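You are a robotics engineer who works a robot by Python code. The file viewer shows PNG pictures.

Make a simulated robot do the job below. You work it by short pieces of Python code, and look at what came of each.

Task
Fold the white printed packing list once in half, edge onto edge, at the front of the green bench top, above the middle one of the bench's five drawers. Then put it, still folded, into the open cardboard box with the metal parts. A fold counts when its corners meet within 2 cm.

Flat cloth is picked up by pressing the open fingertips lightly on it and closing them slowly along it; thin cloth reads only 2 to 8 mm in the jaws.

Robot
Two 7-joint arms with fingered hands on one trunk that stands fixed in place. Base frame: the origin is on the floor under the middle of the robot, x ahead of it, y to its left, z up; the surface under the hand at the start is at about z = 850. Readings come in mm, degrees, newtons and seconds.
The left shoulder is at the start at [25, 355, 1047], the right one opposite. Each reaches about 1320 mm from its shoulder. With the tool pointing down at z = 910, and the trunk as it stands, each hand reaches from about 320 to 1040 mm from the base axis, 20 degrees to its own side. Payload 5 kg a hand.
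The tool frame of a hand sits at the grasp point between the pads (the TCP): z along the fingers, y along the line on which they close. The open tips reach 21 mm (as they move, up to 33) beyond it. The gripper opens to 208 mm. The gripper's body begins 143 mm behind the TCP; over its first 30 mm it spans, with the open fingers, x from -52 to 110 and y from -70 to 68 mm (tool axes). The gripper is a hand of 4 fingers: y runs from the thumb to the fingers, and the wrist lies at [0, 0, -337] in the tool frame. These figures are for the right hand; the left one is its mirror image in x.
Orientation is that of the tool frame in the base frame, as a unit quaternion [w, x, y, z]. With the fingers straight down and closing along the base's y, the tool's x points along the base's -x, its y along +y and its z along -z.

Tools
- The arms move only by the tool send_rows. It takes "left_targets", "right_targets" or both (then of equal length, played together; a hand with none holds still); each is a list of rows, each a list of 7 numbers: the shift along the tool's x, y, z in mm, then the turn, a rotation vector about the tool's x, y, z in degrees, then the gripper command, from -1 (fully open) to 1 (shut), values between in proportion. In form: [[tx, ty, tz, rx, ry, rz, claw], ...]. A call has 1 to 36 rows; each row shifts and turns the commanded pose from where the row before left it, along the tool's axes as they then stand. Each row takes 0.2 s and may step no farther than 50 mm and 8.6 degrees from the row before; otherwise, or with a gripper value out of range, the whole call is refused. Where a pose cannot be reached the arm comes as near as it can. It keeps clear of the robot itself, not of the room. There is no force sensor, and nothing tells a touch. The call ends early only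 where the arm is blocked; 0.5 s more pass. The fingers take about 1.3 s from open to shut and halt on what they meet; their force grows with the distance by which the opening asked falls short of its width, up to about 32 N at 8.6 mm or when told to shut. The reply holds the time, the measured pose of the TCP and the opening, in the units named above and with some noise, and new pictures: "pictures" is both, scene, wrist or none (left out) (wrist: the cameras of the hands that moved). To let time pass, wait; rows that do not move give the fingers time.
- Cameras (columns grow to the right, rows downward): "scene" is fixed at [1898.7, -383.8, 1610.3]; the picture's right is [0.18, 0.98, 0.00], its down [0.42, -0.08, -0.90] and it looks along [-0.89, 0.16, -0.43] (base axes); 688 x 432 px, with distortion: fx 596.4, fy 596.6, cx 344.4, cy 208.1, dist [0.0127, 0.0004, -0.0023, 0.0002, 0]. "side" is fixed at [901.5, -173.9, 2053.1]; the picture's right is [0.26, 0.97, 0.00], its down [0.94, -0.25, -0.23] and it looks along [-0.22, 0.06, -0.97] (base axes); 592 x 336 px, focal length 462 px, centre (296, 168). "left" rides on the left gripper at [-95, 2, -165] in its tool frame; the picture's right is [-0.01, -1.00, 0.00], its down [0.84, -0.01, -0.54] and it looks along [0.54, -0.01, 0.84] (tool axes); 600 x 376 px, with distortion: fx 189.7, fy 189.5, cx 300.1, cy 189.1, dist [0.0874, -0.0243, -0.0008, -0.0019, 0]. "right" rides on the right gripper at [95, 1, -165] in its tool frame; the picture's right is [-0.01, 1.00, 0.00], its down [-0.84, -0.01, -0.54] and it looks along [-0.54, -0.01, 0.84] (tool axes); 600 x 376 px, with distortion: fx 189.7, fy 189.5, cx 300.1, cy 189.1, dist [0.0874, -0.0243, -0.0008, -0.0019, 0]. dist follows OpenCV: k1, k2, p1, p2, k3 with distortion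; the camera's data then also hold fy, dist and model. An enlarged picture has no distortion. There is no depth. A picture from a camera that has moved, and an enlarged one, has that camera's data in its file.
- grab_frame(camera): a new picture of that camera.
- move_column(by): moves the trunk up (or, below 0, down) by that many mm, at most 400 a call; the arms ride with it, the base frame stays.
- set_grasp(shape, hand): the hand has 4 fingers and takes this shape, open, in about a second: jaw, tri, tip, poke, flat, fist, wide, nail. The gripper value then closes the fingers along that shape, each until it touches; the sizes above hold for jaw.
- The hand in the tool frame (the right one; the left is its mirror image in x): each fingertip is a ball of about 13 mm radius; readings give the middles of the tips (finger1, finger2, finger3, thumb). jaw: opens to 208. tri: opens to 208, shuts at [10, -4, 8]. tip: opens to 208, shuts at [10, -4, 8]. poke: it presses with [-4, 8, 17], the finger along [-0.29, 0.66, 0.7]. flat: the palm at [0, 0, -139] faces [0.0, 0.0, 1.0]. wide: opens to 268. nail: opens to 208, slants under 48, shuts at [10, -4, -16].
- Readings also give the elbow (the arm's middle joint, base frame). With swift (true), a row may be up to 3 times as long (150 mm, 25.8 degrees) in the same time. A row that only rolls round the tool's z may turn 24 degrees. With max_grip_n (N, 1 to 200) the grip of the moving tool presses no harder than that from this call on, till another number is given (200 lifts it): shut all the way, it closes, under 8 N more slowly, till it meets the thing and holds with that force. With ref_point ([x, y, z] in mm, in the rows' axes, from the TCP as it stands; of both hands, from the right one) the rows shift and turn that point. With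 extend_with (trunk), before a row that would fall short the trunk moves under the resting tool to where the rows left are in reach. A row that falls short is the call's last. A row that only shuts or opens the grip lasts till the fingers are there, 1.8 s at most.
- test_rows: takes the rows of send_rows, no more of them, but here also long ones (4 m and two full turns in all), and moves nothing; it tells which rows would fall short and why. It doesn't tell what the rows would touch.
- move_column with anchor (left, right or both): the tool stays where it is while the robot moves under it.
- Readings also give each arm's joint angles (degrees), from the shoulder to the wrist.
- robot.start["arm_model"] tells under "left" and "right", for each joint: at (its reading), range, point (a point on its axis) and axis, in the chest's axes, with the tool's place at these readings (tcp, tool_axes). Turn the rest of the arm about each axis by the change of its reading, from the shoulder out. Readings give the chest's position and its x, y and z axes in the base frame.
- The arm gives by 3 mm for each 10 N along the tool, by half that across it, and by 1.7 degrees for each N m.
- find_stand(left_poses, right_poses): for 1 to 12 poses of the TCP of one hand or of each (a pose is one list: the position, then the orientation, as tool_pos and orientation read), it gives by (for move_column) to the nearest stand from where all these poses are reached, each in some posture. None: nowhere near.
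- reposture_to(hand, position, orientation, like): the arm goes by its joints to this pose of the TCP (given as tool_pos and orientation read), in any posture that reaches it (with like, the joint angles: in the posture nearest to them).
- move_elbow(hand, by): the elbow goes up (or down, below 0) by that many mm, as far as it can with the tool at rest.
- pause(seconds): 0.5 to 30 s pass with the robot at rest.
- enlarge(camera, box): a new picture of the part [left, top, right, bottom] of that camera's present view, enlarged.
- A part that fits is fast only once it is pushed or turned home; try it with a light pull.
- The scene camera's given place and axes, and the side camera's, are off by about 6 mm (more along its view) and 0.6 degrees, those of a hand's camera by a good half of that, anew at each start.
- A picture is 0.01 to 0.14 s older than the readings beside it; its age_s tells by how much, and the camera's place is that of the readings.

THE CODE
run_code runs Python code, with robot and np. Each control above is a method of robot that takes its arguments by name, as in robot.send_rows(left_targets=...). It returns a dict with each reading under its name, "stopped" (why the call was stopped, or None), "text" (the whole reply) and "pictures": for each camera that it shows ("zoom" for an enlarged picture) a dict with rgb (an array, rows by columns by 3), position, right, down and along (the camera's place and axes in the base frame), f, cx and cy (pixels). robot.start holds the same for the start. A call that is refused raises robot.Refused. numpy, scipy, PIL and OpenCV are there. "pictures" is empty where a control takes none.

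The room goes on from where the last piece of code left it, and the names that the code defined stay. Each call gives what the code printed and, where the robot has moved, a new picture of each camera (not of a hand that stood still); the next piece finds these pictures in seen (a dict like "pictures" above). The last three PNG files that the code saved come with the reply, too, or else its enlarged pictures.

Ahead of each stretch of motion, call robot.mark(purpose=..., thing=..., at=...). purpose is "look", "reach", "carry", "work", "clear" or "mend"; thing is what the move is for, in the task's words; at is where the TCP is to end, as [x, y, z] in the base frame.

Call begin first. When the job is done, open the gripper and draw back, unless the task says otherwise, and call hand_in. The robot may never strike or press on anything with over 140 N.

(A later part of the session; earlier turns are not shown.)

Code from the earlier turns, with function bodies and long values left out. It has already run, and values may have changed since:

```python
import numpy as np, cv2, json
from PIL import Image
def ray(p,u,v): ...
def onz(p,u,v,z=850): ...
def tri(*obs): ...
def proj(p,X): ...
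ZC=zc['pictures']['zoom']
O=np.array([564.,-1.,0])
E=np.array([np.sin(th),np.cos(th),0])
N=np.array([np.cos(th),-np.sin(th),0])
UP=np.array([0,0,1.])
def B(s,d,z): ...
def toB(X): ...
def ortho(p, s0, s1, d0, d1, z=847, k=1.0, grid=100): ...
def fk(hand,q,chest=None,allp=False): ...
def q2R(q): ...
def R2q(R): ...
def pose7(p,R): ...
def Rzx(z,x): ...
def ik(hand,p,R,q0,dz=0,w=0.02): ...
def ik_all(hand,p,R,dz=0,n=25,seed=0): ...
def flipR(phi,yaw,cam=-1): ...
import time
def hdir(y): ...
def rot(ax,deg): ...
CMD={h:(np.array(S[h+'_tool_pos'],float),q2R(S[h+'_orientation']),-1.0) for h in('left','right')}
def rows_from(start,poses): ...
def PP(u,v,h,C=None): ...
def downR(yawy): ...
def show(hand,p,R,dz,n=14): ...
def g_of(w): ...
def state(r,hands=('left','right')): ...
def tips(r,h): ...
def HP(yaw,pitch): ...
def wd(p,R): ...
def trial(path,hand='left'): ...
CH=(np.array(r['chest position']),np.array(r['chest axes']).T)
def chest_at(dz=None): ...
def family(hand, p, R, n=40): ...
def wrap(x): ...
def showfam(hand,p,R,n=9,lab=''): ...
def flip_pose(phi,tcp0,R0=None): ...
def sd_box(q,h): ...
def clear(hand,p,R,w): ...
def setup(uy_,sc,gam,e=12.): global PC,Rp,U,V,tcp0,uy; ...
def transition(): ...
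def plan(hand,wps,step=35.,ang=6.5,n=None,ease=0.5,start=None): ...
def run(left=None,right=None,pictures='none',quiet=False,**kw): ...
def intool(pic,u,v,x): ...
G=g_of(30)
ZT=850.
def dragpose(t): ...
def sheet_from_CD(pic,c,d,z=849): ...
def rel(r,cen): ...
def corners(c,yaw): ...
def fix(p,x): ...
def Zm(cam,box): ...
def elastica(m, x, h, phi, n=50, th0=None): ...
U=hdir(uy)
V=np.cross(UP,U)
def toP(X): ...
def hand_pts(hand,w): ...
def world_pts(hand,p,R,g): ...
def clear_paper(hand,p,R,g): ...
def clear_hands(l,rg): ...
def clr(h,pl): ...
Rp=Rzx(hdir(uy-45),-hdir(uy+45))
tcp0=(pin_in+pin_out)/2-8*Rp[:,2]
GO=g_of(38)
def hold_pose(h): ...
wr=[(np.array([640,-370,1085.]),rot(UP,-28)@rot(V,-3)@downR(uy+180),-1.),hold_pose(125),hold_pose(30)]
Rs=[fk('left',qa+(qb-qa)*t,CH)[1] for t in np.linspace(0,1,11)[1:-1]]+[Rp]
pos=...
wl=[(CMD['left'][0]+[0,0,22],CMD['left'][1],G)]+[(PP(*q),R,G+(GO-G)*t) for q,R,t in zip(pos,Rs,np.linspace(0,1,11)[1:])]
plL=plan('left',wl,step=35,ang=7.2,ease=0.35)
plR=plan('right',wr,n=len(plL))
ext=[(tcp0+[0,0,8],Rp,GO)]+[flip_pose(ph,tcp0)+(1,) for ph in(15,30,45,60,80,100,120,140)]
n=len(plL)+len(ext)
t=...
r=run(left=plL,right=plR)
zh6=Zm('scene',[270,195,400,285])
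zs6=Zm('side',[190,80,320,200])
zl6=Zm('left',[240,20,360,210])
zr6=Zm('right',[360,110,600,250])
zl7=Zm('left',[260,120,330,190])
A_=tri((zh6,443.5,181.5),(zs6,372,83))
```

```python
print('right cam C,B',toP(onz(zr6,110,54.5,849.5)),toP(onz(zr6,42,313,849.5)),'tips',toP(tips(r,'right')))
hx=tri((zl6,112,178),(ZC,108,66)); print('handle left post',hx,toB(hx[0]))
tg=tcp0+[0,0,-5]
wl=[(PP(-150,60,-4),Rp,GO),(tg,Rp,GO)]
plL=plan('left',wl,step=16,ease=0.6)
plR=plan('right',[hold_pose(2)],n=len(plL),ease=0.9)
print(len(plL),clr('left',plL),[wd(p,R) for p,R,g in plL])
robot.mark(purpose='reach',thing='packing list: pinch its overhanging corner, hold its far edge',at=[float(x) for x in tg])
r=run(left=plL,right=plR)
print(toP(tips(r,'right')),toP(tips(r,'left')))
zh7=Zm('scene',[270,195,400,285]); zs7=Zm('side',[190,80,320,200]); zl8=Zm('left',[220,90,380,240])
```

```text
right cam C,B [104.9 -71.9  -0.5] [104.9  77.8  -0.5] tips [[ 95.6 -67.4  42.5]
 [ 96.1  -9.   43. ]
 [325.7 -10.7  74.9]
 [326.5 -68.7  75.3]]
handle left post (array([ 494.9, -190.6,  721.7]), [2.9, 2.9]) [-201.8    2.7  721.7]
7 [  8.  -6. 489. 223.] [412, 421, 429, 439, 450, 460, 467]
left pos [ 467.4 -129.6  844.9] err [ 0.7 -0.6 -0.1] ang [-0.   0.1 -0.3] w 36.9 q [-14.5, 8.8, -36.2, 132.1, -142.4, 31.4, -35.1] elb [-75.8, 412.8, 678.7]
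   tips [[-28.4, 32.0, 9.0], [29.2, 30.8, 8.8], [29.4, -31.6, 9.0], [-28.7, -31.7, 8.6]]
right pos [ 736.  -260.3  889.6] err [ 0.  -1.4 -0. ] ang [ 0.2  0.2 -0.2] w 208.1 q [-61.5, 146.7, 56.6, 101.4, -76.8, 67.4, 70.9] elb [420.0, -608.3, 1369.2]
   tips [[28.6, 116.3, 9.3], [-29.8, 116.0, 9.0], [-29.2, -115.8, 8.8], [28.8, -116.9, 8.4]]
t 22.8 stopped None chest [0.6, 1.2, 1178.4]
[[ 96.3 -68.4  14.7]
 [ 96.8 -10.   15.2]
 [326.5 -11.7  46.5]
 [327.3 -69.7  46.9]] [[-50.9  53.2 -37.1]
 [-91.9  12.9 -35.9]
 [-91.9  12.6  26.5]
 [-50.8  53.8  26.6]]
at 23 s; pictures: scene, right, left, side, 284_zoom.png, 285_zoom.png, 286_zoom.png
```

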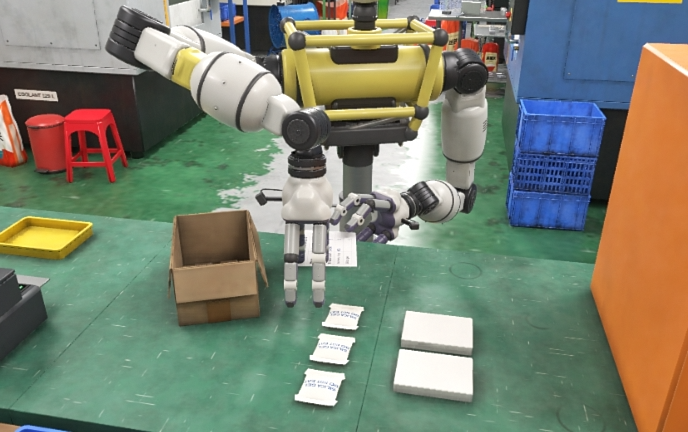

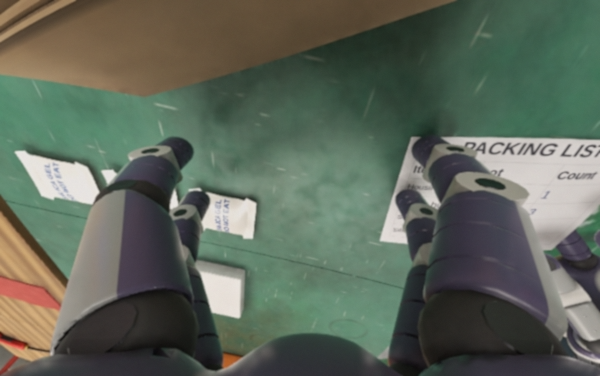

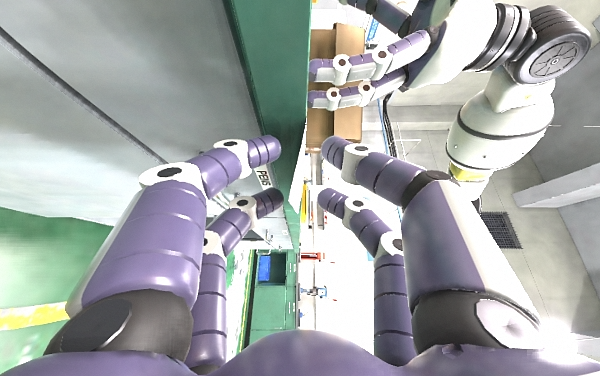

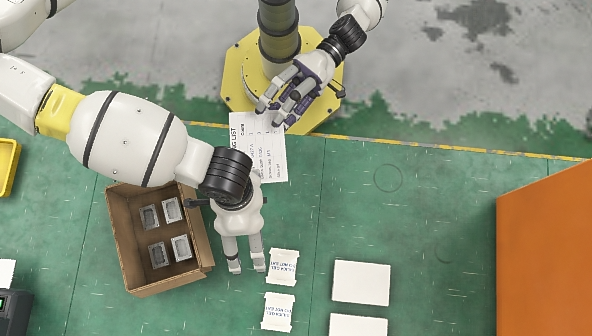

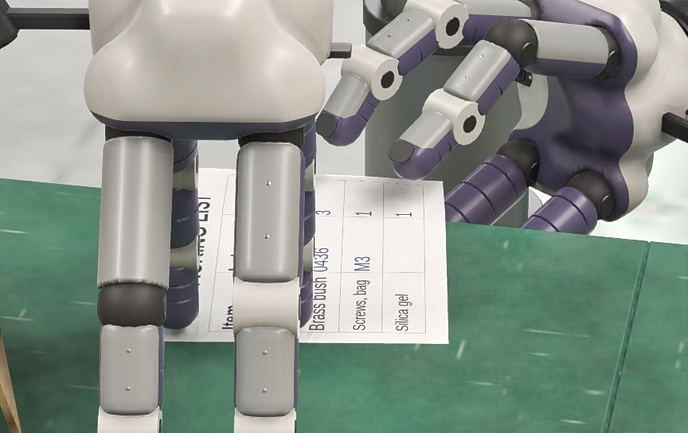

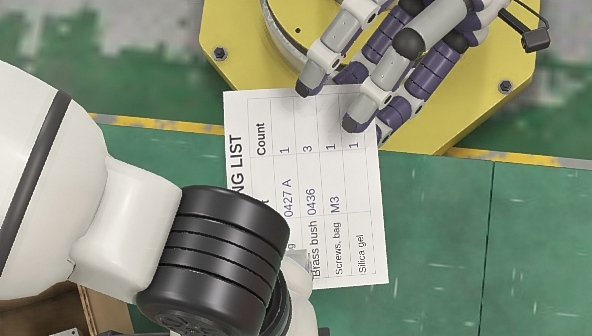

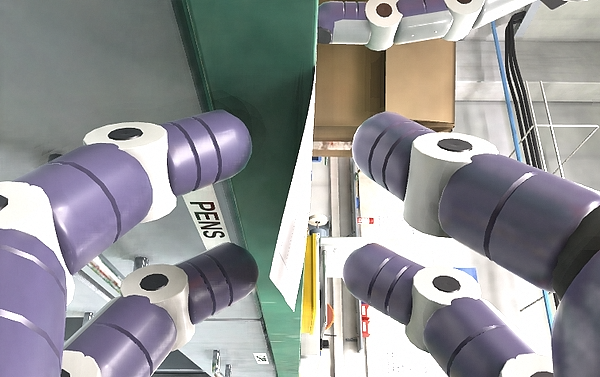

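```python
def front(p,s0,s1,z0,z1,d=20,k=0.5):
    ss=np.arange(s1,s0,-1/k); zz=np.arange(z1,z0,-1/k); Sg,Zg=np.meshgrid(ss,zz)
    X=(O+Sg[...,None]*E+d*N+Zg[...,None]*UP).reshape(-1,3); c=X-np.array(p['position'])
    zc=c@np.array(p['along']); x=c@np.array(p['right'])/zc; y=c@np.array(p['down'])/zc; r2=x*x+y*y; bad=(zc<=0)|(r2>4.2)
    k1,k2,p1,p2,k3=p['dist']; f=1+k1*r2+k2*r2*r2
    x,y=x*f+2*p1*x*y+p2*(r2+2*x*x), y*f+p1*(r2+2*y*y)+2*p2*x*y
    u=x*p['f']+p['cx']; v=y*p['fy']+p['cy']; u[bad]=-10
    im=cv2.remap(np.ascontiguousarray(p['rgb']),u.reshape(Sg.shape).astype('f4'),v.reshape(Sg.shape).astype('f4'),cv2.INTER_CUBIC)
    for s in range(s0,s1,200): cv2.putText(im,str(s),(int((s1-s)*k)-10,12),0,0.35,(255,0,0),1)
    return im
Image.fromarray(front(seen['left'],-2000,400,0,900)).save('o1.png')
zz=Zm('left',[200,170,320,300])
Image.fromarray(zz['rgb']).rotate(90,expand=True).save('o2.png')
for uv in[(216,352),(262,358)]:
    o,d=ray(zl8,*uv); t=(20-(o-O)@N)/(d@N); print(toB(o+t*d))
```

```text
[-793.1   20.   712.2]
[-845.9   20.   785.5]
at 23 s; pictures: o1.png, o2.png
```

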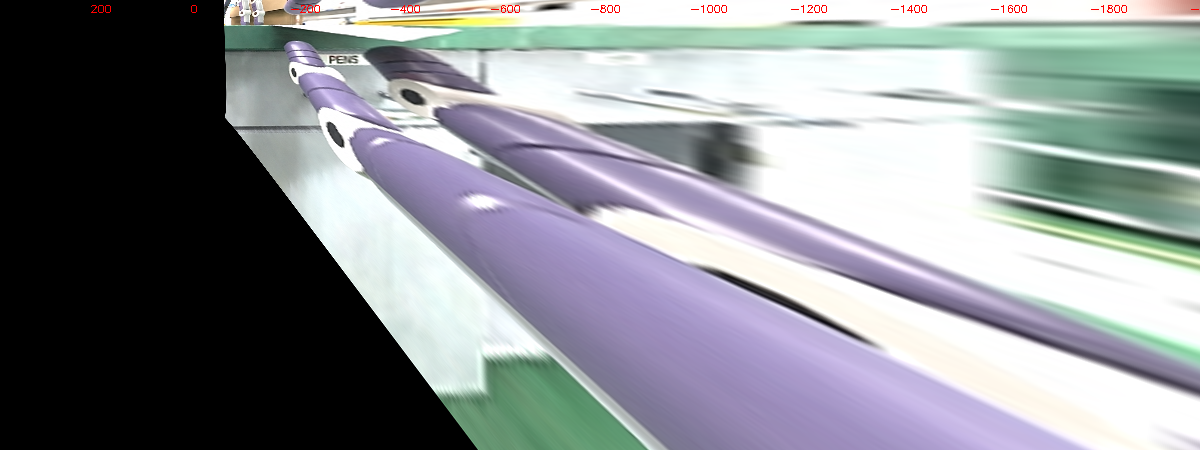

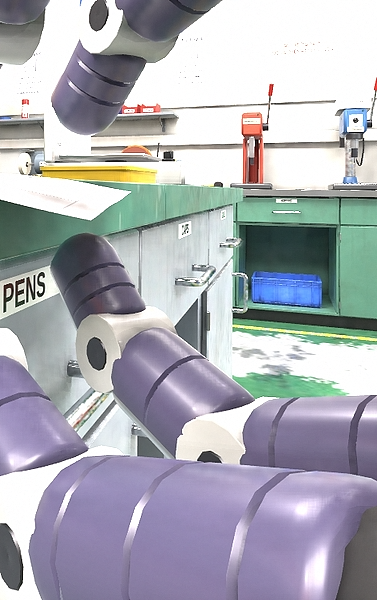

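```python
PC=np.array([536.3,-182.6,ZT])+0.6*U+0.5*V
robot.mark(purpose='reach',thing='packing list: pinch its overhanging corner, hold its far edge',at=[float(x) for x in tcp0+[0,0,-3]])
tg=tcp0+[0,0,-3]
r=run(right=[hold_pose(0),hold_pose(-1.8)],quiet=True); state(r,['right'])
r=run(left=[(tg,Rp,g_of(24)),(tg,Rp,g_of(12)),(tg,Rp,g_of(4)),(tg,Rp,1.0),(tg,Rp,1.0)],max_grip_n=16)
print(toP(tips(r,'right')),toP(tips(r,'left')))
zl9=Zm('left',[220,90,380,240]); zs9=Zm('side',[190,80,320,200])
fl=[flip_pose(ph,tcp0)+(1.,) for ph in range(5,141,5)]
print(trial(fl))
```

```text
right pos [ 736.9 -259.1  886.4] err [ 0.2 -0.6  0.6] ang [ 0.1  0.4 -0.3] w 208.1 q [-61.8, 146.8, 56.5, 101.0, -76.6, 67.2, 70.6] elb [420.2, -607.7, 1368.9]
   tips [[28.9, 116.9, 8.9], [-29.8, 116.0, 9.0], [-29.2, -115.8, 8.8], [28.8, -116.9, 8.4]]
t 23.6 stopped None chest [0.7, 1.3, 1178.4]
left pos [ 467.6 -129.9  847.3] err [ 0.9 -0.9  0.3] ang [ 0.1  0.  -0.2] w 0.0 q [-14.6, 8.6, -36.2, 132.2, -142.6, 31.6, -35.0] elb [-76.7, 411.4, 680.8]
   tips [[-29.8, 12.4, 8.7], [28.8, 14.5, 9.4], [28.9, -9.9, 9.8], [-28.9, -10.6, 8.7]]
t 25.7 stopped None chest [0.7, 1.3, 1178.3]
[[ 95.6 -68.1  13. ]
 [ 96.   -9.6  13.2]
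 [326.5 -10.9  42.5]
 [327.3 -68.9  43. ]] [[-50.4  53.8 -15.1]
 [-91.5  12.  -17.2]
 [-91.3  11.6   7.2]
 [-51.   53.1   7.9]]
every row is in reach
at 26 s; pictures: scene, right, left, side, 291_zoom.png, 292_zoom.png
```

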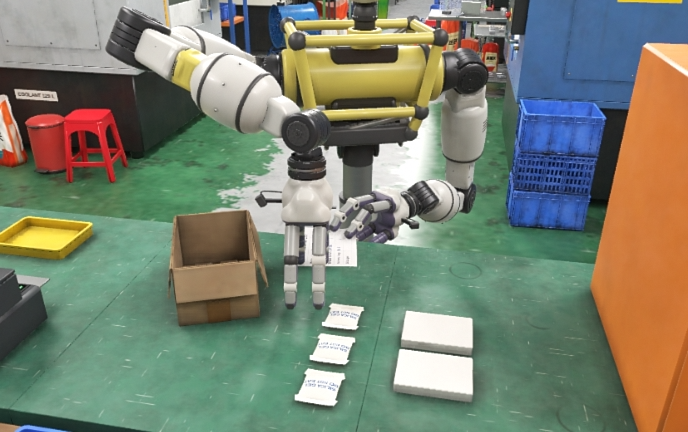

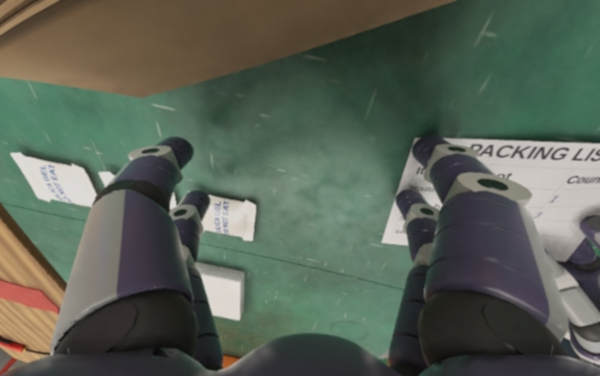

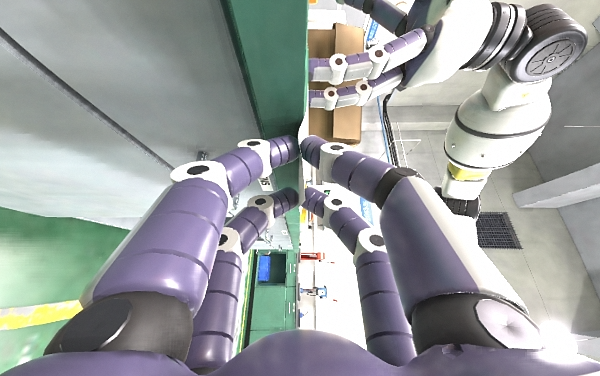

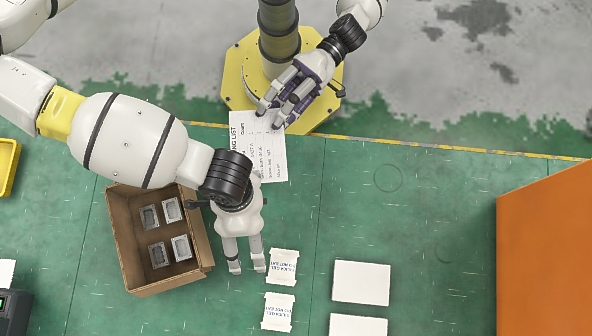

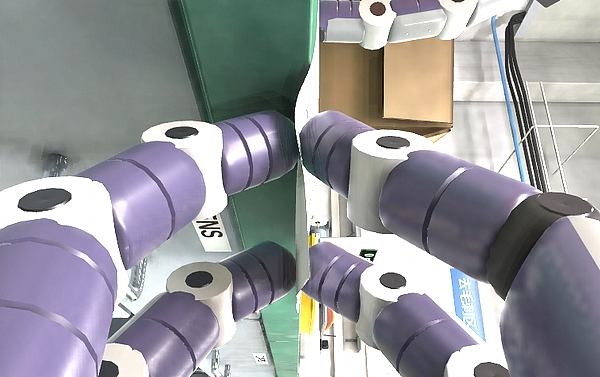

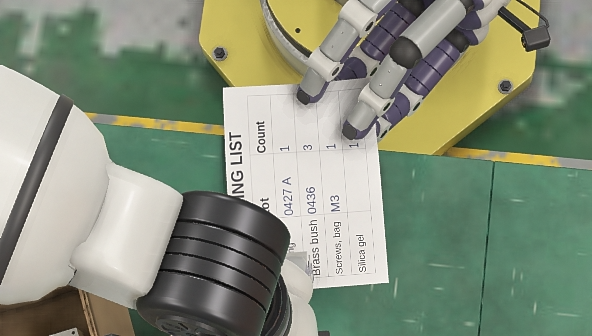

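```python
tcp0=PP(-71.0,32.7,0)-9*Rp[:,2]-0.9*hdir(0)+0.9*hdir(90)
print(tcp0,CMD['left'][0])
def fp(ph,dz=0):
    p,R=flip_pose(ph,tcp0); return (p+[0,0,dz],R,1.0)
robot.mark(purpose='work',thing='packing list: fold it in half',at=[float(x) for x in fp(138)[0]])
phs=[2,6,12,19,26,33,40,47,54,61,68,75,81,85]
r=run(left=[fp(ph) for ph in phs],right=[hold_pose(-2.8)])
print(toP(tips(r,'right')),toP(tips(r,'left')))
zl=Zm('left',[190,20,430,240]); zh=Zm('scene',[265,175,405,280]); zr=Zm('right',[380,100,600,260])
```

```text
[ 467.  -128.9  850. ] [ 466.7 -129.   847. ]
left pos [ 538.5 -141.1  930.6] err [1.1 0.7 2.5] ang [ 0.1  0.2 -0.1] w 0.0 q [35.2, -9.3, -24.9, 113.5, -125.1, 114.0, 53.8] elb [336.3, 256.8, 787.7]
   tips [[-29.8, 12.4, 8.7], [28.8, 14.5, 9.4], [28.4, -10.0, 9.0], [-29.7, -11.0, 9.6]]
right pos [ 736.6 -258.1  886.4] err [-0.1  0.4  1.6] ang [-0.   0.5 -0.2] w 208.1 q [-61.7, 147.0, 56.5, 100.8, -76.4, 67.4, 70.5] elb [420.9, -604.7, 1371.1]
   tips [[29.1, 116.7, 7.9], [-29.4, 116.6, 7.8], [-29.2, -115.8, 8.8], [28.8, -116.9, 8.4]]
t 29.2 stopped None chest [-0.0, 0.1, 1177.3]
[[ 95.3 -67.4  13.4]
 [ 95.5  -8.9  13.4]
 [326.1  -9.7  42.7]
 [326.9 -67.7  43.4]] [[-16.   55.7  52.4]
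 [-21.6  13.7  93. ]
 [  2.8  14.2  95.1]
 [  7.4  54.9  53.8]]
at 29 s; pictures: scene, left, side, 296_zoom.png, 297_zoom.png, 298_zoom.png
```

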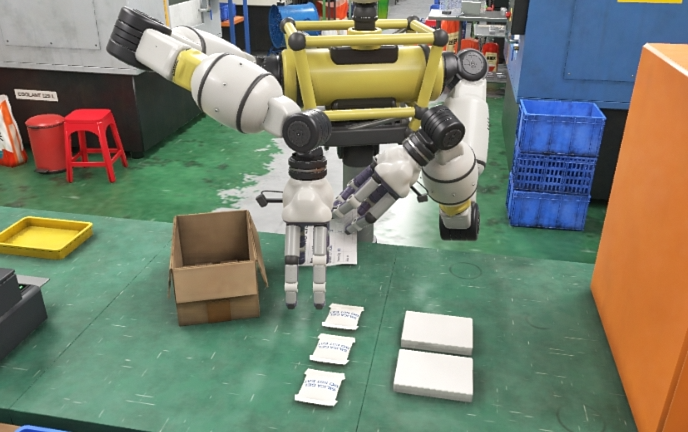

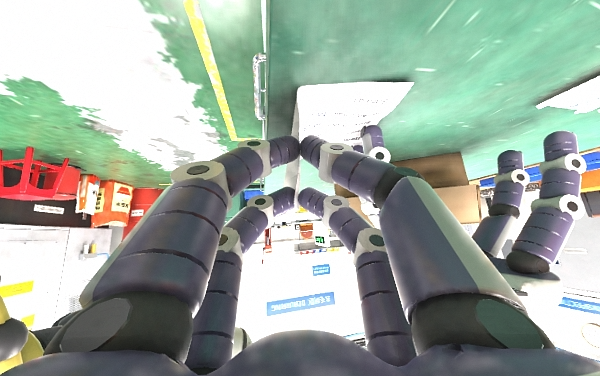

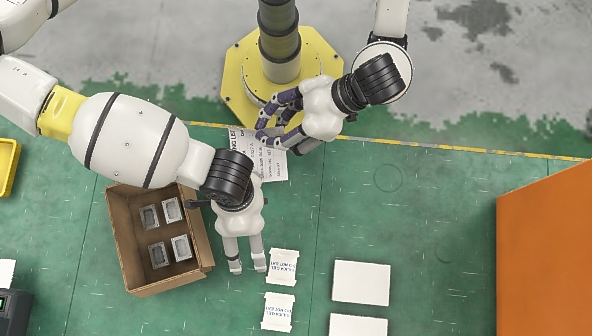

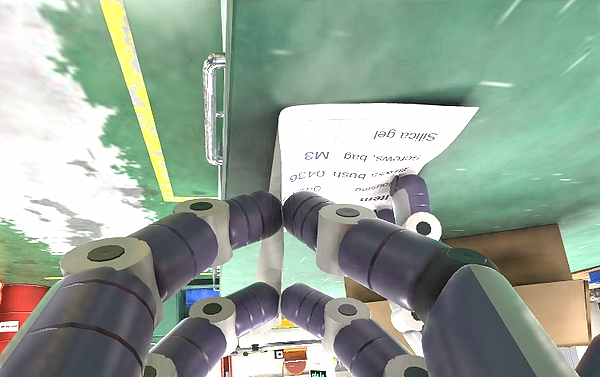

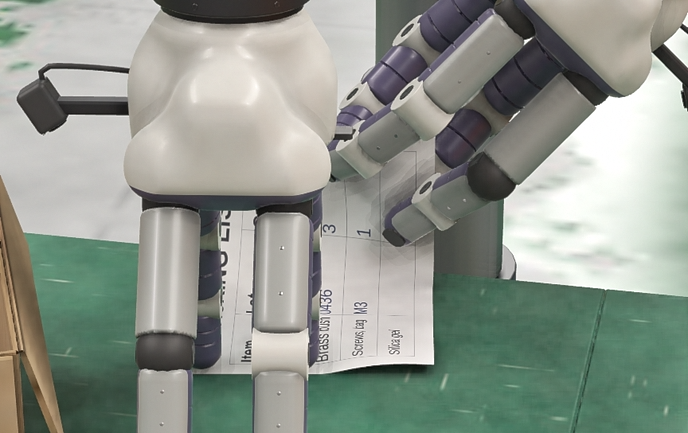

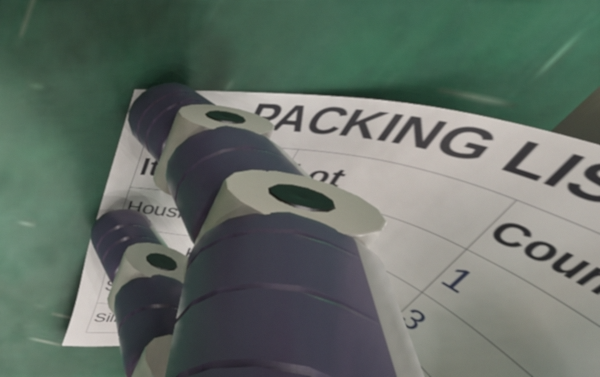

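```python
def arm_clear(q,hand='left'):
    pts=fk(hand,q,CH,True)[2]; e,w=pts[3],pts[5]; f0=pts[4]
    seg=[(e,70)]+[(f0+(w-f0)*t,np.interp(t,[0,.25,.55,.75,1],[60,82,82,55,60])) for t in np.linspace(0,1,9)]
    return min(sd_box(toB(X)-[0,400,ZT-200],np.array([2000,400,200]))-rr for X,rr in seg).round(0)
for ph in(105,125,140,148):
    print(ph)
    for q,e in family('left',*fp(ph)[:2],n=15)[:8]:
        if q[1]>-23: print('    ',q.round(0),e.round(0),arm_clear(q))
print(trial([fp(ph) for ph in range(90,146,5)]))
```

```text
105
     [  39.  -18.  -15.   97. -124.  125.   58.] [350. 187. 825.] 71.0
     [  43.   -7.  -25.   97. -111.  114.   65.] [387. 274. 832.] 72.0
     [  48.    2.  -35.   97. -100.  103.   68.] [421. 350. 861.] 85.0
     [ 55.   9. -46.  97. -92.  92.  69.] [449. 412. 906.] 105.0
     [ 62.  15. -56.  97. -84.  82.  69.] [471. 458. 960.] 131.0
     [ 69.  19. -66.  97. -76.  74.  67.] [ 487.  490. 1018.] 160.0
     [ 77.  22. -76.  97. -69.  66.  65.] [ 497.  509. 1078.] 191.0
125
     [  46.  -16.  -15.   79. -112.  123.   68.] [393. 208. 861.] 39.0
     [  49.   -8.  -25.   79. -100.  115.   71.] [418. 269. 869.] 43.0
     [ 53.  -1. -35.  79. -90. 106.  72.] [442. 324. 892.] 55.0
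     [ 58.   5. -46.  79. -81.  98.  71.] [464. 371. 925.] 73.0
     [ 63.   9. -56.  79. -72.  90.  69.] [482. 408. 967.] 96.0
     [ 69.  13. -66.  79. -63.  84.  67.] [ 497.  434. 1013.] 121.0
     [ 76.  15. -76.  79. -54.  77.  63.] [ 509.  451. 1062.] 149.0
140
     [  49.  -21.   -5.   64. -117.  129.   70.] [399. 168. 891.] 20.0
     [  50.  -15.  -15.   64. -105.  123.   73.] [416. 213. 888.] 18.0
     [ 52.  -9. -25.  64. -94. 116.  74.] [434. 258. 895.] 22.0
     [ 55.  -4. -35.  64. -84. 110.  74.] [453. 299. 912.] 33.0
     [ 59.   1. -46.  64. -74. 103.  73.] [470. 335. 937.] 48.0
     [ 64.   4. -56.  64. -65.  97.  71.] [486. 363. 968.] 66.0
     [ 68.   7. -66.  64. -56.  92.  68.] [ 500.  385. 1004.] 87.0
     [ 74.   9. -76.  64. -47.  87.  64.] [ 511.  399. 1043.] 110.0
148
     [  51.  -20.   -5.   55. -113.  128.   73.] [413. 176. 905.] 10.0
     [  52.  -15.  -15.   55. -102.  123.   75.] [427. 213. 903.] 8.0
     [ 54. -10. -25.  55. -91. 117.  76.] [441. 250. 909.] 12.0
     [ 56.  -6. -35.  55. -81. 111.  75.] [457. 284. 922.] 21.0
     [ 60.  -2. -46.  55. -71. 106.  74.] [472. 313. 943.] 33.0
     [ 64.   1. -56.  55. -62. 101.  71.] [486. 338. 969.] 49.0
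     [ 68.   4. -66.  55. -53.  97.  68.] [499. 356. 999.] 67.0
     [ 73.   5. -76.  55. -43.  93.  65.] [ 510.  368. 1033.] 86.0
every row is in reach
at 32 s; pictures: scene, side
```

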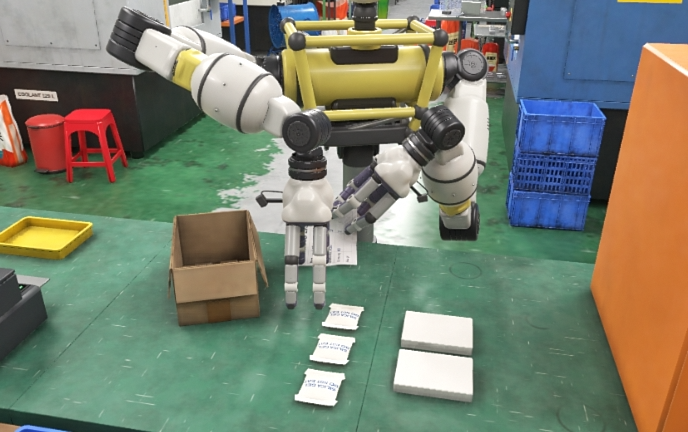

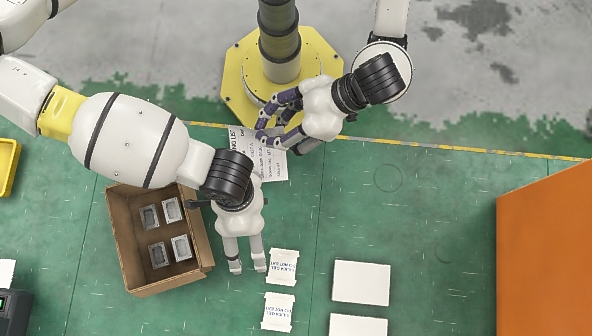

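```python
r=run(left=[fp(ph) for ph in(88,94,101,108,115,121,125,127)])
print(toP(tips(r,'right')),toP(tips(r,'left')),arm_clear(r['left_joint angles']))
zl=Zm('left',[190,30,430,240]); zs=Zm('side',[200,100,320,200]); zr=Zm('right',[380,100,600,260])
```

```text
left pos [ 590.5 -150.8  913.8] err [-0.1  0.8  1.2] ang [-0.3  0.1 -0.5] w 0.0 q [52.8, -2.0, -34.7, 76.3, -89.6, 107.5, 71.9] elb [444.2, 315.7, 890.9]
   tips [[-29.8, 12.4, 8.7], [28.8, 14.5, 9.4], [28.4, -10.0, 9.0], [-29.7, -11.0, 9.6]]
t 35.7 stopped None chest [0.3, 0.9, 1177.5]
[[ 96.3 -67.5  13.2]
 [ 95.6  -9.   13. ]
 [326.1  -9.8  43. ]
 [326.9 -67.8  43.6]] [[20.8 55.6 49.5]
 [43.4 13.7 83.6]
 [63.  14.  68.9]
 [39.1 54.7 34.9]] 51.0
at 36 s; pictures: scene, left, side, 303_zoom.png, 304_zoom.png, 305_zoom.png
```

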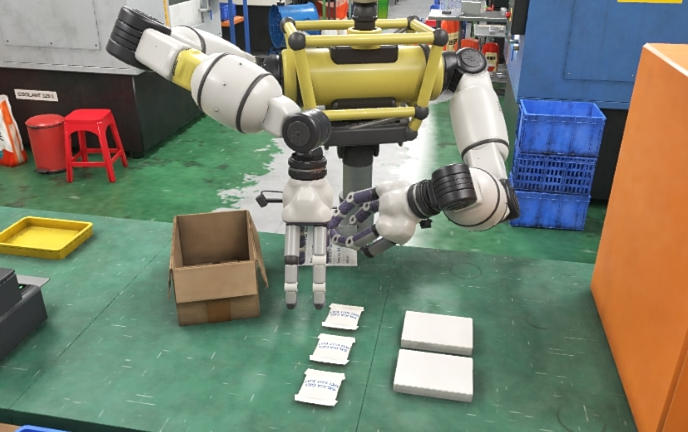

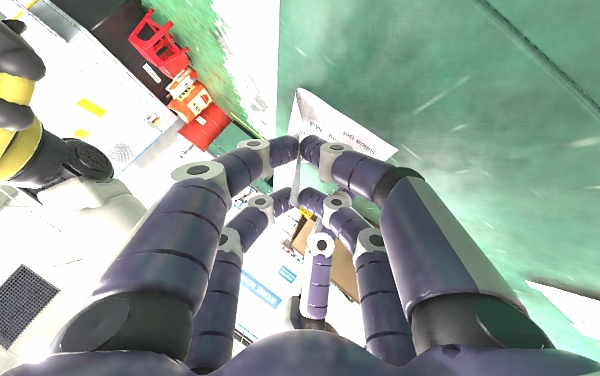

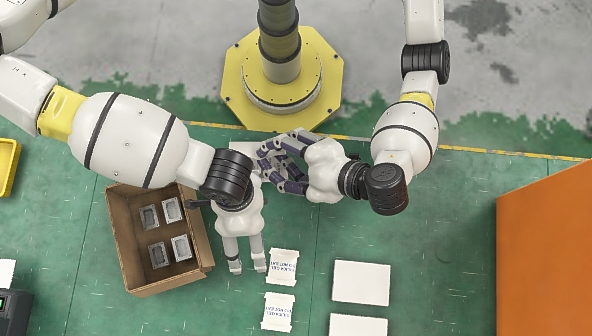

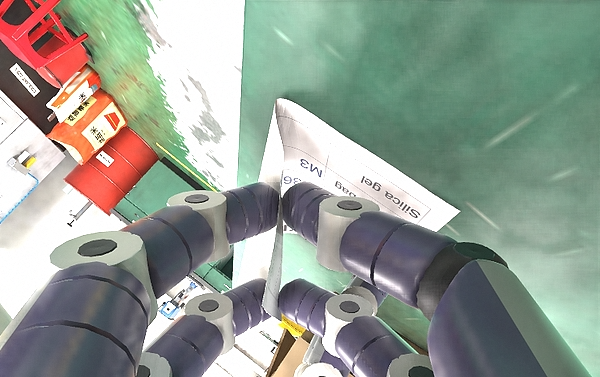

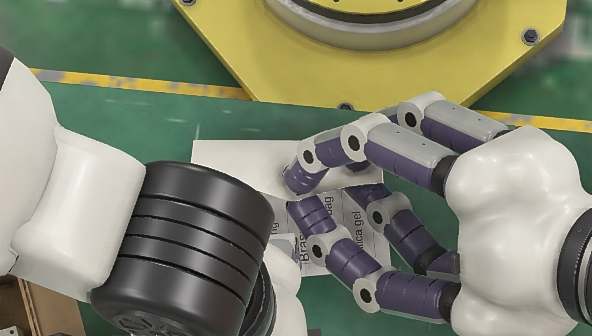

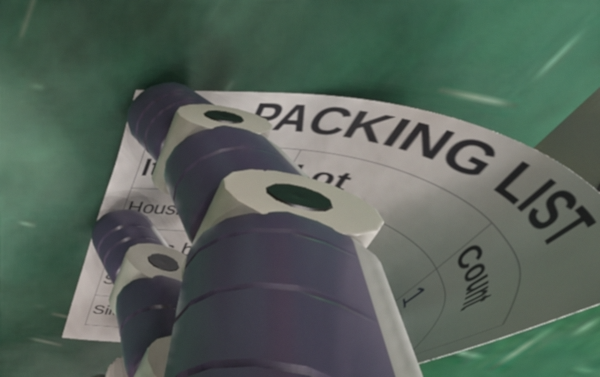

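```python
gr=robot.grab_frame(camera='right')['pictures']['right']
zr2=Zm('right',[400,90,600,300]); zh=Zm('scene',[275,190,390,275]); zs2_=Zm('side',[215,125,305,190])
print('left kink',toP(onz(zl,277,99,851)),'B',toP(onz(zl,461,211,850)))
print('side',toP(onz(zs,193,140,880)),toP(onz(zs,193,140,900)),toP(onz(zs,193,140,930)))
Image.fromarray(gr['rgb']).resize((1200,752),Image.BICUBIC).save('o1.png')
Image.fromarray(zh['rgb']).save('o2.png');Image.fromarray(zs2_['rgb']).save('o3.png')
```

```text
left kink [-2.8 70.1  1. ] B [102.   75.6   0. ]
side [ -7.8 -72.5  30. ] [ -1.6 -69.9  50. ] [  7.7 -66.1  80. ]
at 36 s; pictures: o1.png, o2.png, o3.png
```

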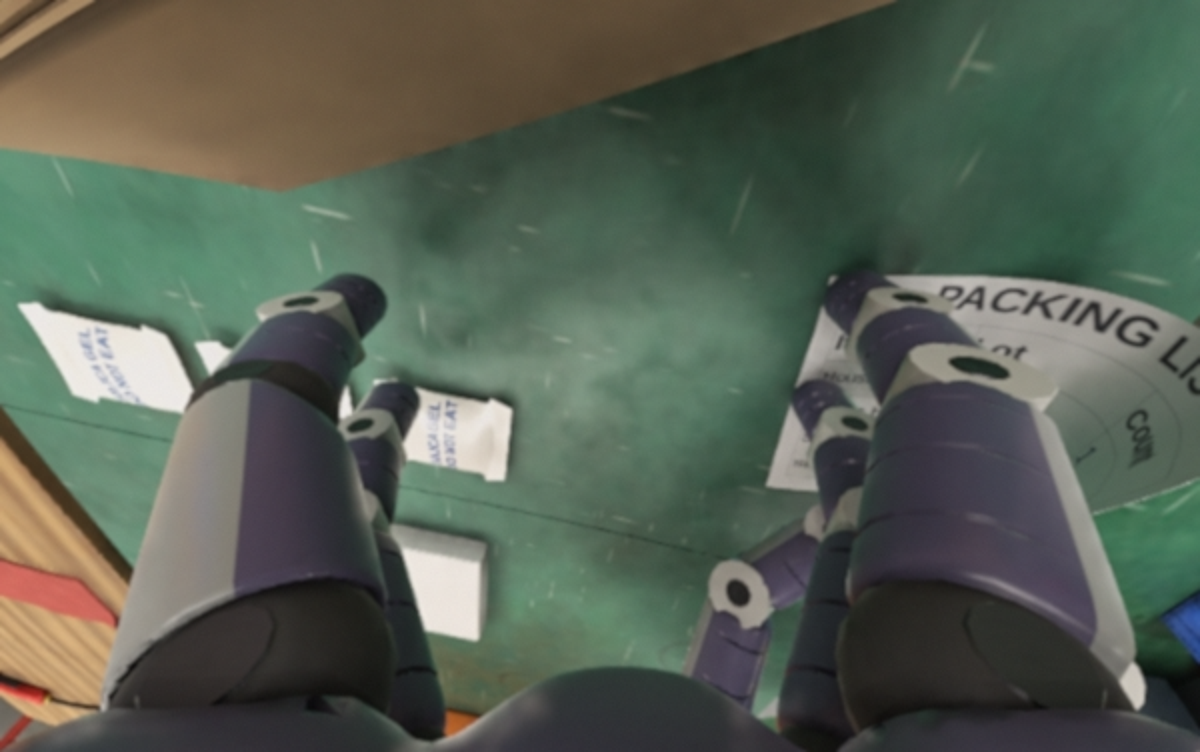

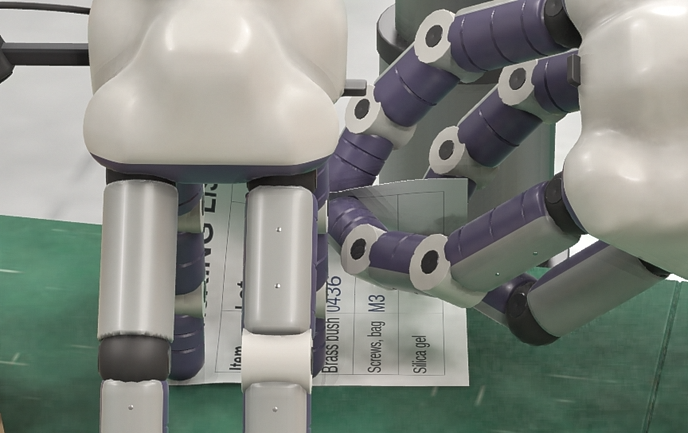

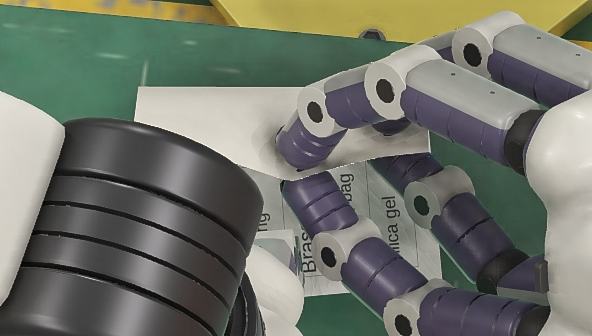

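```python
import scipy.sparse as sp, scipy.sparse.linalg as spl
RR=q2R(r['left_orientation']);pp=np.array(r['left_tool_pos'])
print('joints shut',[intool(zl,*q,-42.5) for q in[(197,198),(349,205),(97,248)]])
nu,nv=21,15; uu=np.linspace(-105,105,nu); vv=np.linspace(-74,74,nv); du_=uu[1]-uu[0]; dv_=vv[1]-vv[0]
M0=np.array([[u,v,0] for u in uu for v in vv]); idx=lambda i,j:i*nv+j; NVx=len(M0)
ed=[(idx(i,j),idx(i+1,j)) for i in range(nu-1) for j in range(nv)]+[(idx(i,j),idx(i,j+1)) for i in range(nu) for j in range(nv-1)]
nE=len(ed)
ed+=[(idx(i,j),idx(i+1,j+1)) for i in range(nu-1) for j in range(nv-1)]+[(idx(i+1,j),idx(i,j+1)) for i in range(nu-1) for j in range(nv-1)]
ed=np.array(ed); L0=np.linalg.norm(M0[ed[:,0]]-M0[ed[:,1]],axis=1); ke=np.r_[np.full(nE,6.0),np.full(len(ed)-nE,1.0)]
rows=[];A_=du_*dv_
def addrow(c): rows.append(c)
for i in range(nu):
    for j in range(nv):
        if 0<i<nu-1: addrow({idx(i-1,j):1/du_**2,idx(i,j):-2/du_**2,idx(i+1,j):1/du_**2})
        if 0<j<nv-1: addrow({idx(i,j-1):1/dv_**2,idx(i,j):-2/dv_**2,idx(i,j+1):1/dv_**2})
        if i<nu-1 and j<nv-1: s_=2**.5/A_; addrow({idx(i,j):s_,idx(i+1,j+1):s_,idx(i+1,j):-s_,idx(i,j+1):-s_})
Db=sp.lil_matrix((len(rows),NVx))
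for k,c in enumerate(rows):
    for kk,val in c.items(): Db[k,kk]=val
Kb=sp.kron((Db.T@Db)*A_,sp.eye(3)).tocsr(); wg=A_/67.**3
def bil(u,v):
    fi=(u+105)/du_;fj=(v+74)/dv_;i=int(np.clip(fi,0,nu-2));j=int(np.clip(fj,0,nv-2));a_=fi-i;b_=fj-j
    w=np.zeros(NVx);w[[idx(i,j),idx(i+1,j),idx(i,j+1),idx(i+1,j+1)]]=[(1-a_)*(1-b_),a_*(1-b_),(1-a_)*b_,a_*b_];return w
def shell(X,cons,ball=(),it=60):
    Wm=sp.kron(sp.csr_matrix(np.array([c[0] for c in cons])),sp.eye(3)).tocsr(); Tg=np.concatenate([c[1] for c in cons]); kc=3.
    def parts(X):
        d=X[ed[:,0]]-X[ed[:,1]]; l=np.linalg.norm(d,axis=1); pen=np.minimum(X[:,2],0); x=X.ravel(); rc=Wm@x-Tg
        En=.5*x@(Kb@x)+.5*(ke*(l-L0)**2).sum()+wg*X[:,2].sum()+.5*(pen**2).sum()+.5*kc*rc@rc
        return En,d,l,pen,rc
    lam=1e-3
    for k in range(it):
        En,d,l,pen,rc=parts(X); n=d/l[:,None]; m=len(ed)
        J=sp.csr_matrix((np.r_[n.ravel(),-n.ravel()],(np.tile(np.repeat(np.arange(m),3),2),np.r_[(ed[:,0,None]*3+np.arange(3)).ravel(),(ed[:,1,None]*3+np.arange(3)).ravel()])),shape=(m,3*NVx))
        g=Kb@X.ravel()+J.T@(ke*(l-L0))+kc*Wm.T@rc; g[2::3]+=wg+pen; dg=np.zeros(3*NVx); dg[2::3]=(X[:,2]<0)
        Hm=Kb+J.T@sp.diags(ke)@J+kc*Wm.T@Wm+sp.diags(dg)
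        for _ in range(8):
            st=-spl.spsolve((Hm+lam*sp.eye(3*NVx)).tocsc(),g).reshape(-1,3)
            if parts(X+st)[0]<En: X=X+st; lam=max(lam/3,1e-6); break
            lam*=5
        if np.abs(st).max()<2e-3: break
    En,d,l,pen,rc=parts(X)
    return X,-kc*rc.reshape(-1,3),-pen,En
Bm=np.stack([U,V,UP],1); pins=[(-50.9,53.5),(-91.4,11.8)]
def clamp_cons(p,R):
    Mx=Bm.T@R@Rp.T@Bm; t0=toP(tcp0); cons=[]
    for u,v in pins:
        for a_,b_ in((3,0),(-3,0),(0,3),(0,-3)):
            q=np.array([u+a_,v+b_,0]); cons.append((bil(u+a_,v+b_),toP(p)+Mx@(q-t0)))
    return cons
hold=[(bil(96,-9),np.array([96,-9,0.])),(bil(96,-67),np.array([96,-67,0.]))]
def report(X,F,Nn,lab):
    Fh=F[-2:]; Pn=np.array([c[1] for c in hold]); cen=(Nn[:,None]*X).sum(0)/Nn.sum()
    Ft=Fh.sum(0); Tz=np.cross(Pn-cen,Fh)[:,2].sum(); arm=(Nn*np.linalg.norm((X-cen)[:,:2],axis=1)).sum()
    print(lab,'mu_u %.2f mu_v %.2f mu_turn %.2f Fz/N %.2f'%(Ft[0]/Nn.sum(),Ft[1]/Nn.sum(),Tz/arm,Ft[2]/Nn.sum()),'cen',cen.round(0),'D',X[idx(0,0)].round(0),'A',X[idx(0,nv-1)].round(0),'umin R %.0f L %.0f'%(X[0::nv,0].min(),X[nv-1::nv,0].min()),'topR %.0f'%X[0::nv,2].max())
t0=time.time(); X=M0.copy(); SHP={}
for ph in(15,35,55,75,95,112,127,135,142,150):
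    X,F,Nn,En=shell(X,clamp_cons(*fp(ph)[:2])+hold,it=40 if ph<127 else 150); SHP[ph]=X
    if ph>=95: report(X,F,Nn,ph)
print(time.time()-t0)
def draw(pic,X):
    im=pic['rgb'].copy(); W=PC+X@Bm.T; q=proj(pic,W).reshape(nu,nv,2)
    for ln in(q[0],q[-1],q[:,0],q[:,-1],q[nu//2]): cv2.polylines(im,[np.clip(ln,-3000,3000).astype(np.int32)],False,(255,0,0),1)
    return im
Image.fromarray(draw(zs2_,SHP[127])).save('o1.png');Image.fromarray(draw(zr2,SHP[127])).save('o2.png');Image.fromarray(draw(zl,SHP[127])).save('o3.png')
```

```text
joints shut [array([-42.5,  36.7, -13.6]), array([-42.5, -29.4, -19.5]), array([-42.5,  59.2, -62.4])]
95 mu_u -0.55 mu_v 0.20 mu_turn -0.02 Fz/N 0.00 cen [32. 25. -0.] D [ -5. -72. 108.] A [ 10.  74. 105.] umin R -17 L -5 topR 108
112 mu_u -0.38 mu_v 0.08 mu_turn 0.04 Fz/N 0.00 cen [32. 26. -0.] D [ 26. -72. 105.] A [41. 74. 97.] umin R -8 L -2 topR 105
127 mu_u -0.24 mu_v -0.00 mu_turn 0.09 Fz/N 0.00 cen [32. 28. -0.] D [ 52. -72.  96.] A [65. 74. 83.] umin R -2 L 1 topR 96
135 mu_u -0.17 mu_v -0.03 mu_turn 0.11 Fz/N 0.00 cen [32. 29. -0.] D [ 64. -71.  89.] A [76. 74. 73.] umin R 2 L 2 topR 89
142 mu_u -0.11 mu_v -0.05 mu_turn 0.13 Fz/N 0.00 cen [32. 30. -0.] D [ 74. -71.  81.] A [84. 74. 63.] umin R 4 L 2 topR 81
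150 mu_u -0.04 mu_v -0.07 mu_turn 0.14 Fz/N 0.00 cen [33. 30. -0.] D [ 85. -71.  71.] A [92. 74. 51.] umin R 7 L 2 topR 71
2.7481586933135986
at 36 s; pictures: o1.png, o2.png, o3.png
```

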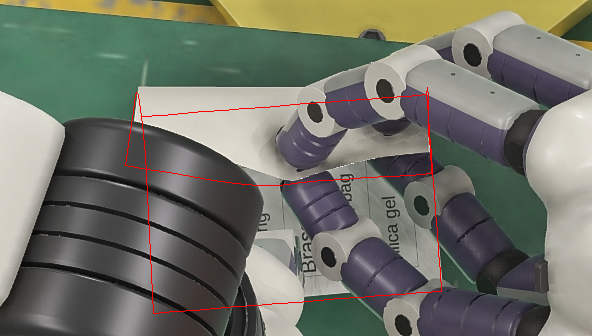

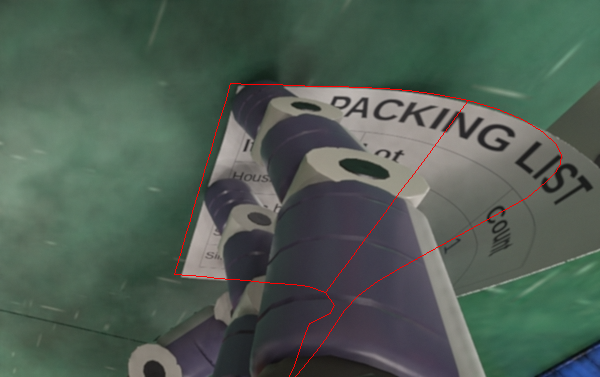

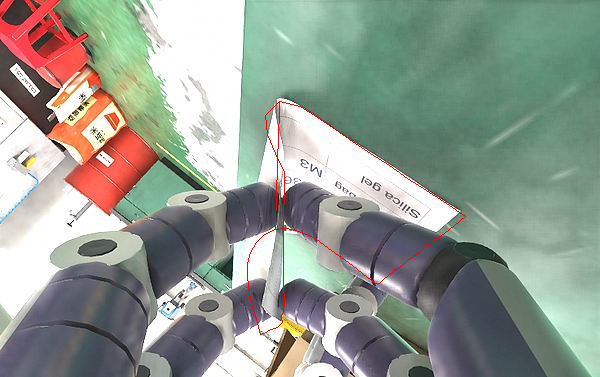

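```python
A_=tri((zh,467,178),(zs2_,430,153)); print('A',toP(A_[0]),A_[1])
tp=tips(r,'left'); pin_i=(tp[0]+tp[3])/2; pin_o=(tp[1]+tp[2])/2
print('pins',toP(pin_i),toP(pin_o),'dist A',np.linalg.norm(A_[0]-pin_i).round(1),np.linalg.norm(A_[0]-pin_o).round(1),'expected',np.hypot(54,20.5).round(1),np.hypot(13.6,62.2).round(1))
print('B',toP(onz(zh,469,386,850)),toP(onz(zs2_,441,281,850)),'C',toP(onz(zr,136,89,849.5)))
print(proj(zs2_,tp),proj(zh,tp))
za_=Zm('side',[245,145,285,170]); zb_=Zm('scene',[320,205,365,245]); zc_=Zm('left',[255,130,345,230])
```

```text
A [56.  73.1 89.9] [0.7, 0.7]
pins [30.  55.2 42.2] [53.2 13.8 76.3] dist A 57.3 60.9 expected 57.8 63.7
B [101.9  74.3   0. ] [100.1  74.1   0. ] C [100.5 -73.3  -0.5]
[[390.2 109.2]
 [304.7 141.2]
 [310.1 187.6]
 [392.1 152. ]] [[431.6 217.9]
 [347.  176.9]
 [346.7 222.1]
 [429.4 260.7]]
at 36 s; pictures: 311_zoom.png, 312_zoom.png, 313_zoom.png
```

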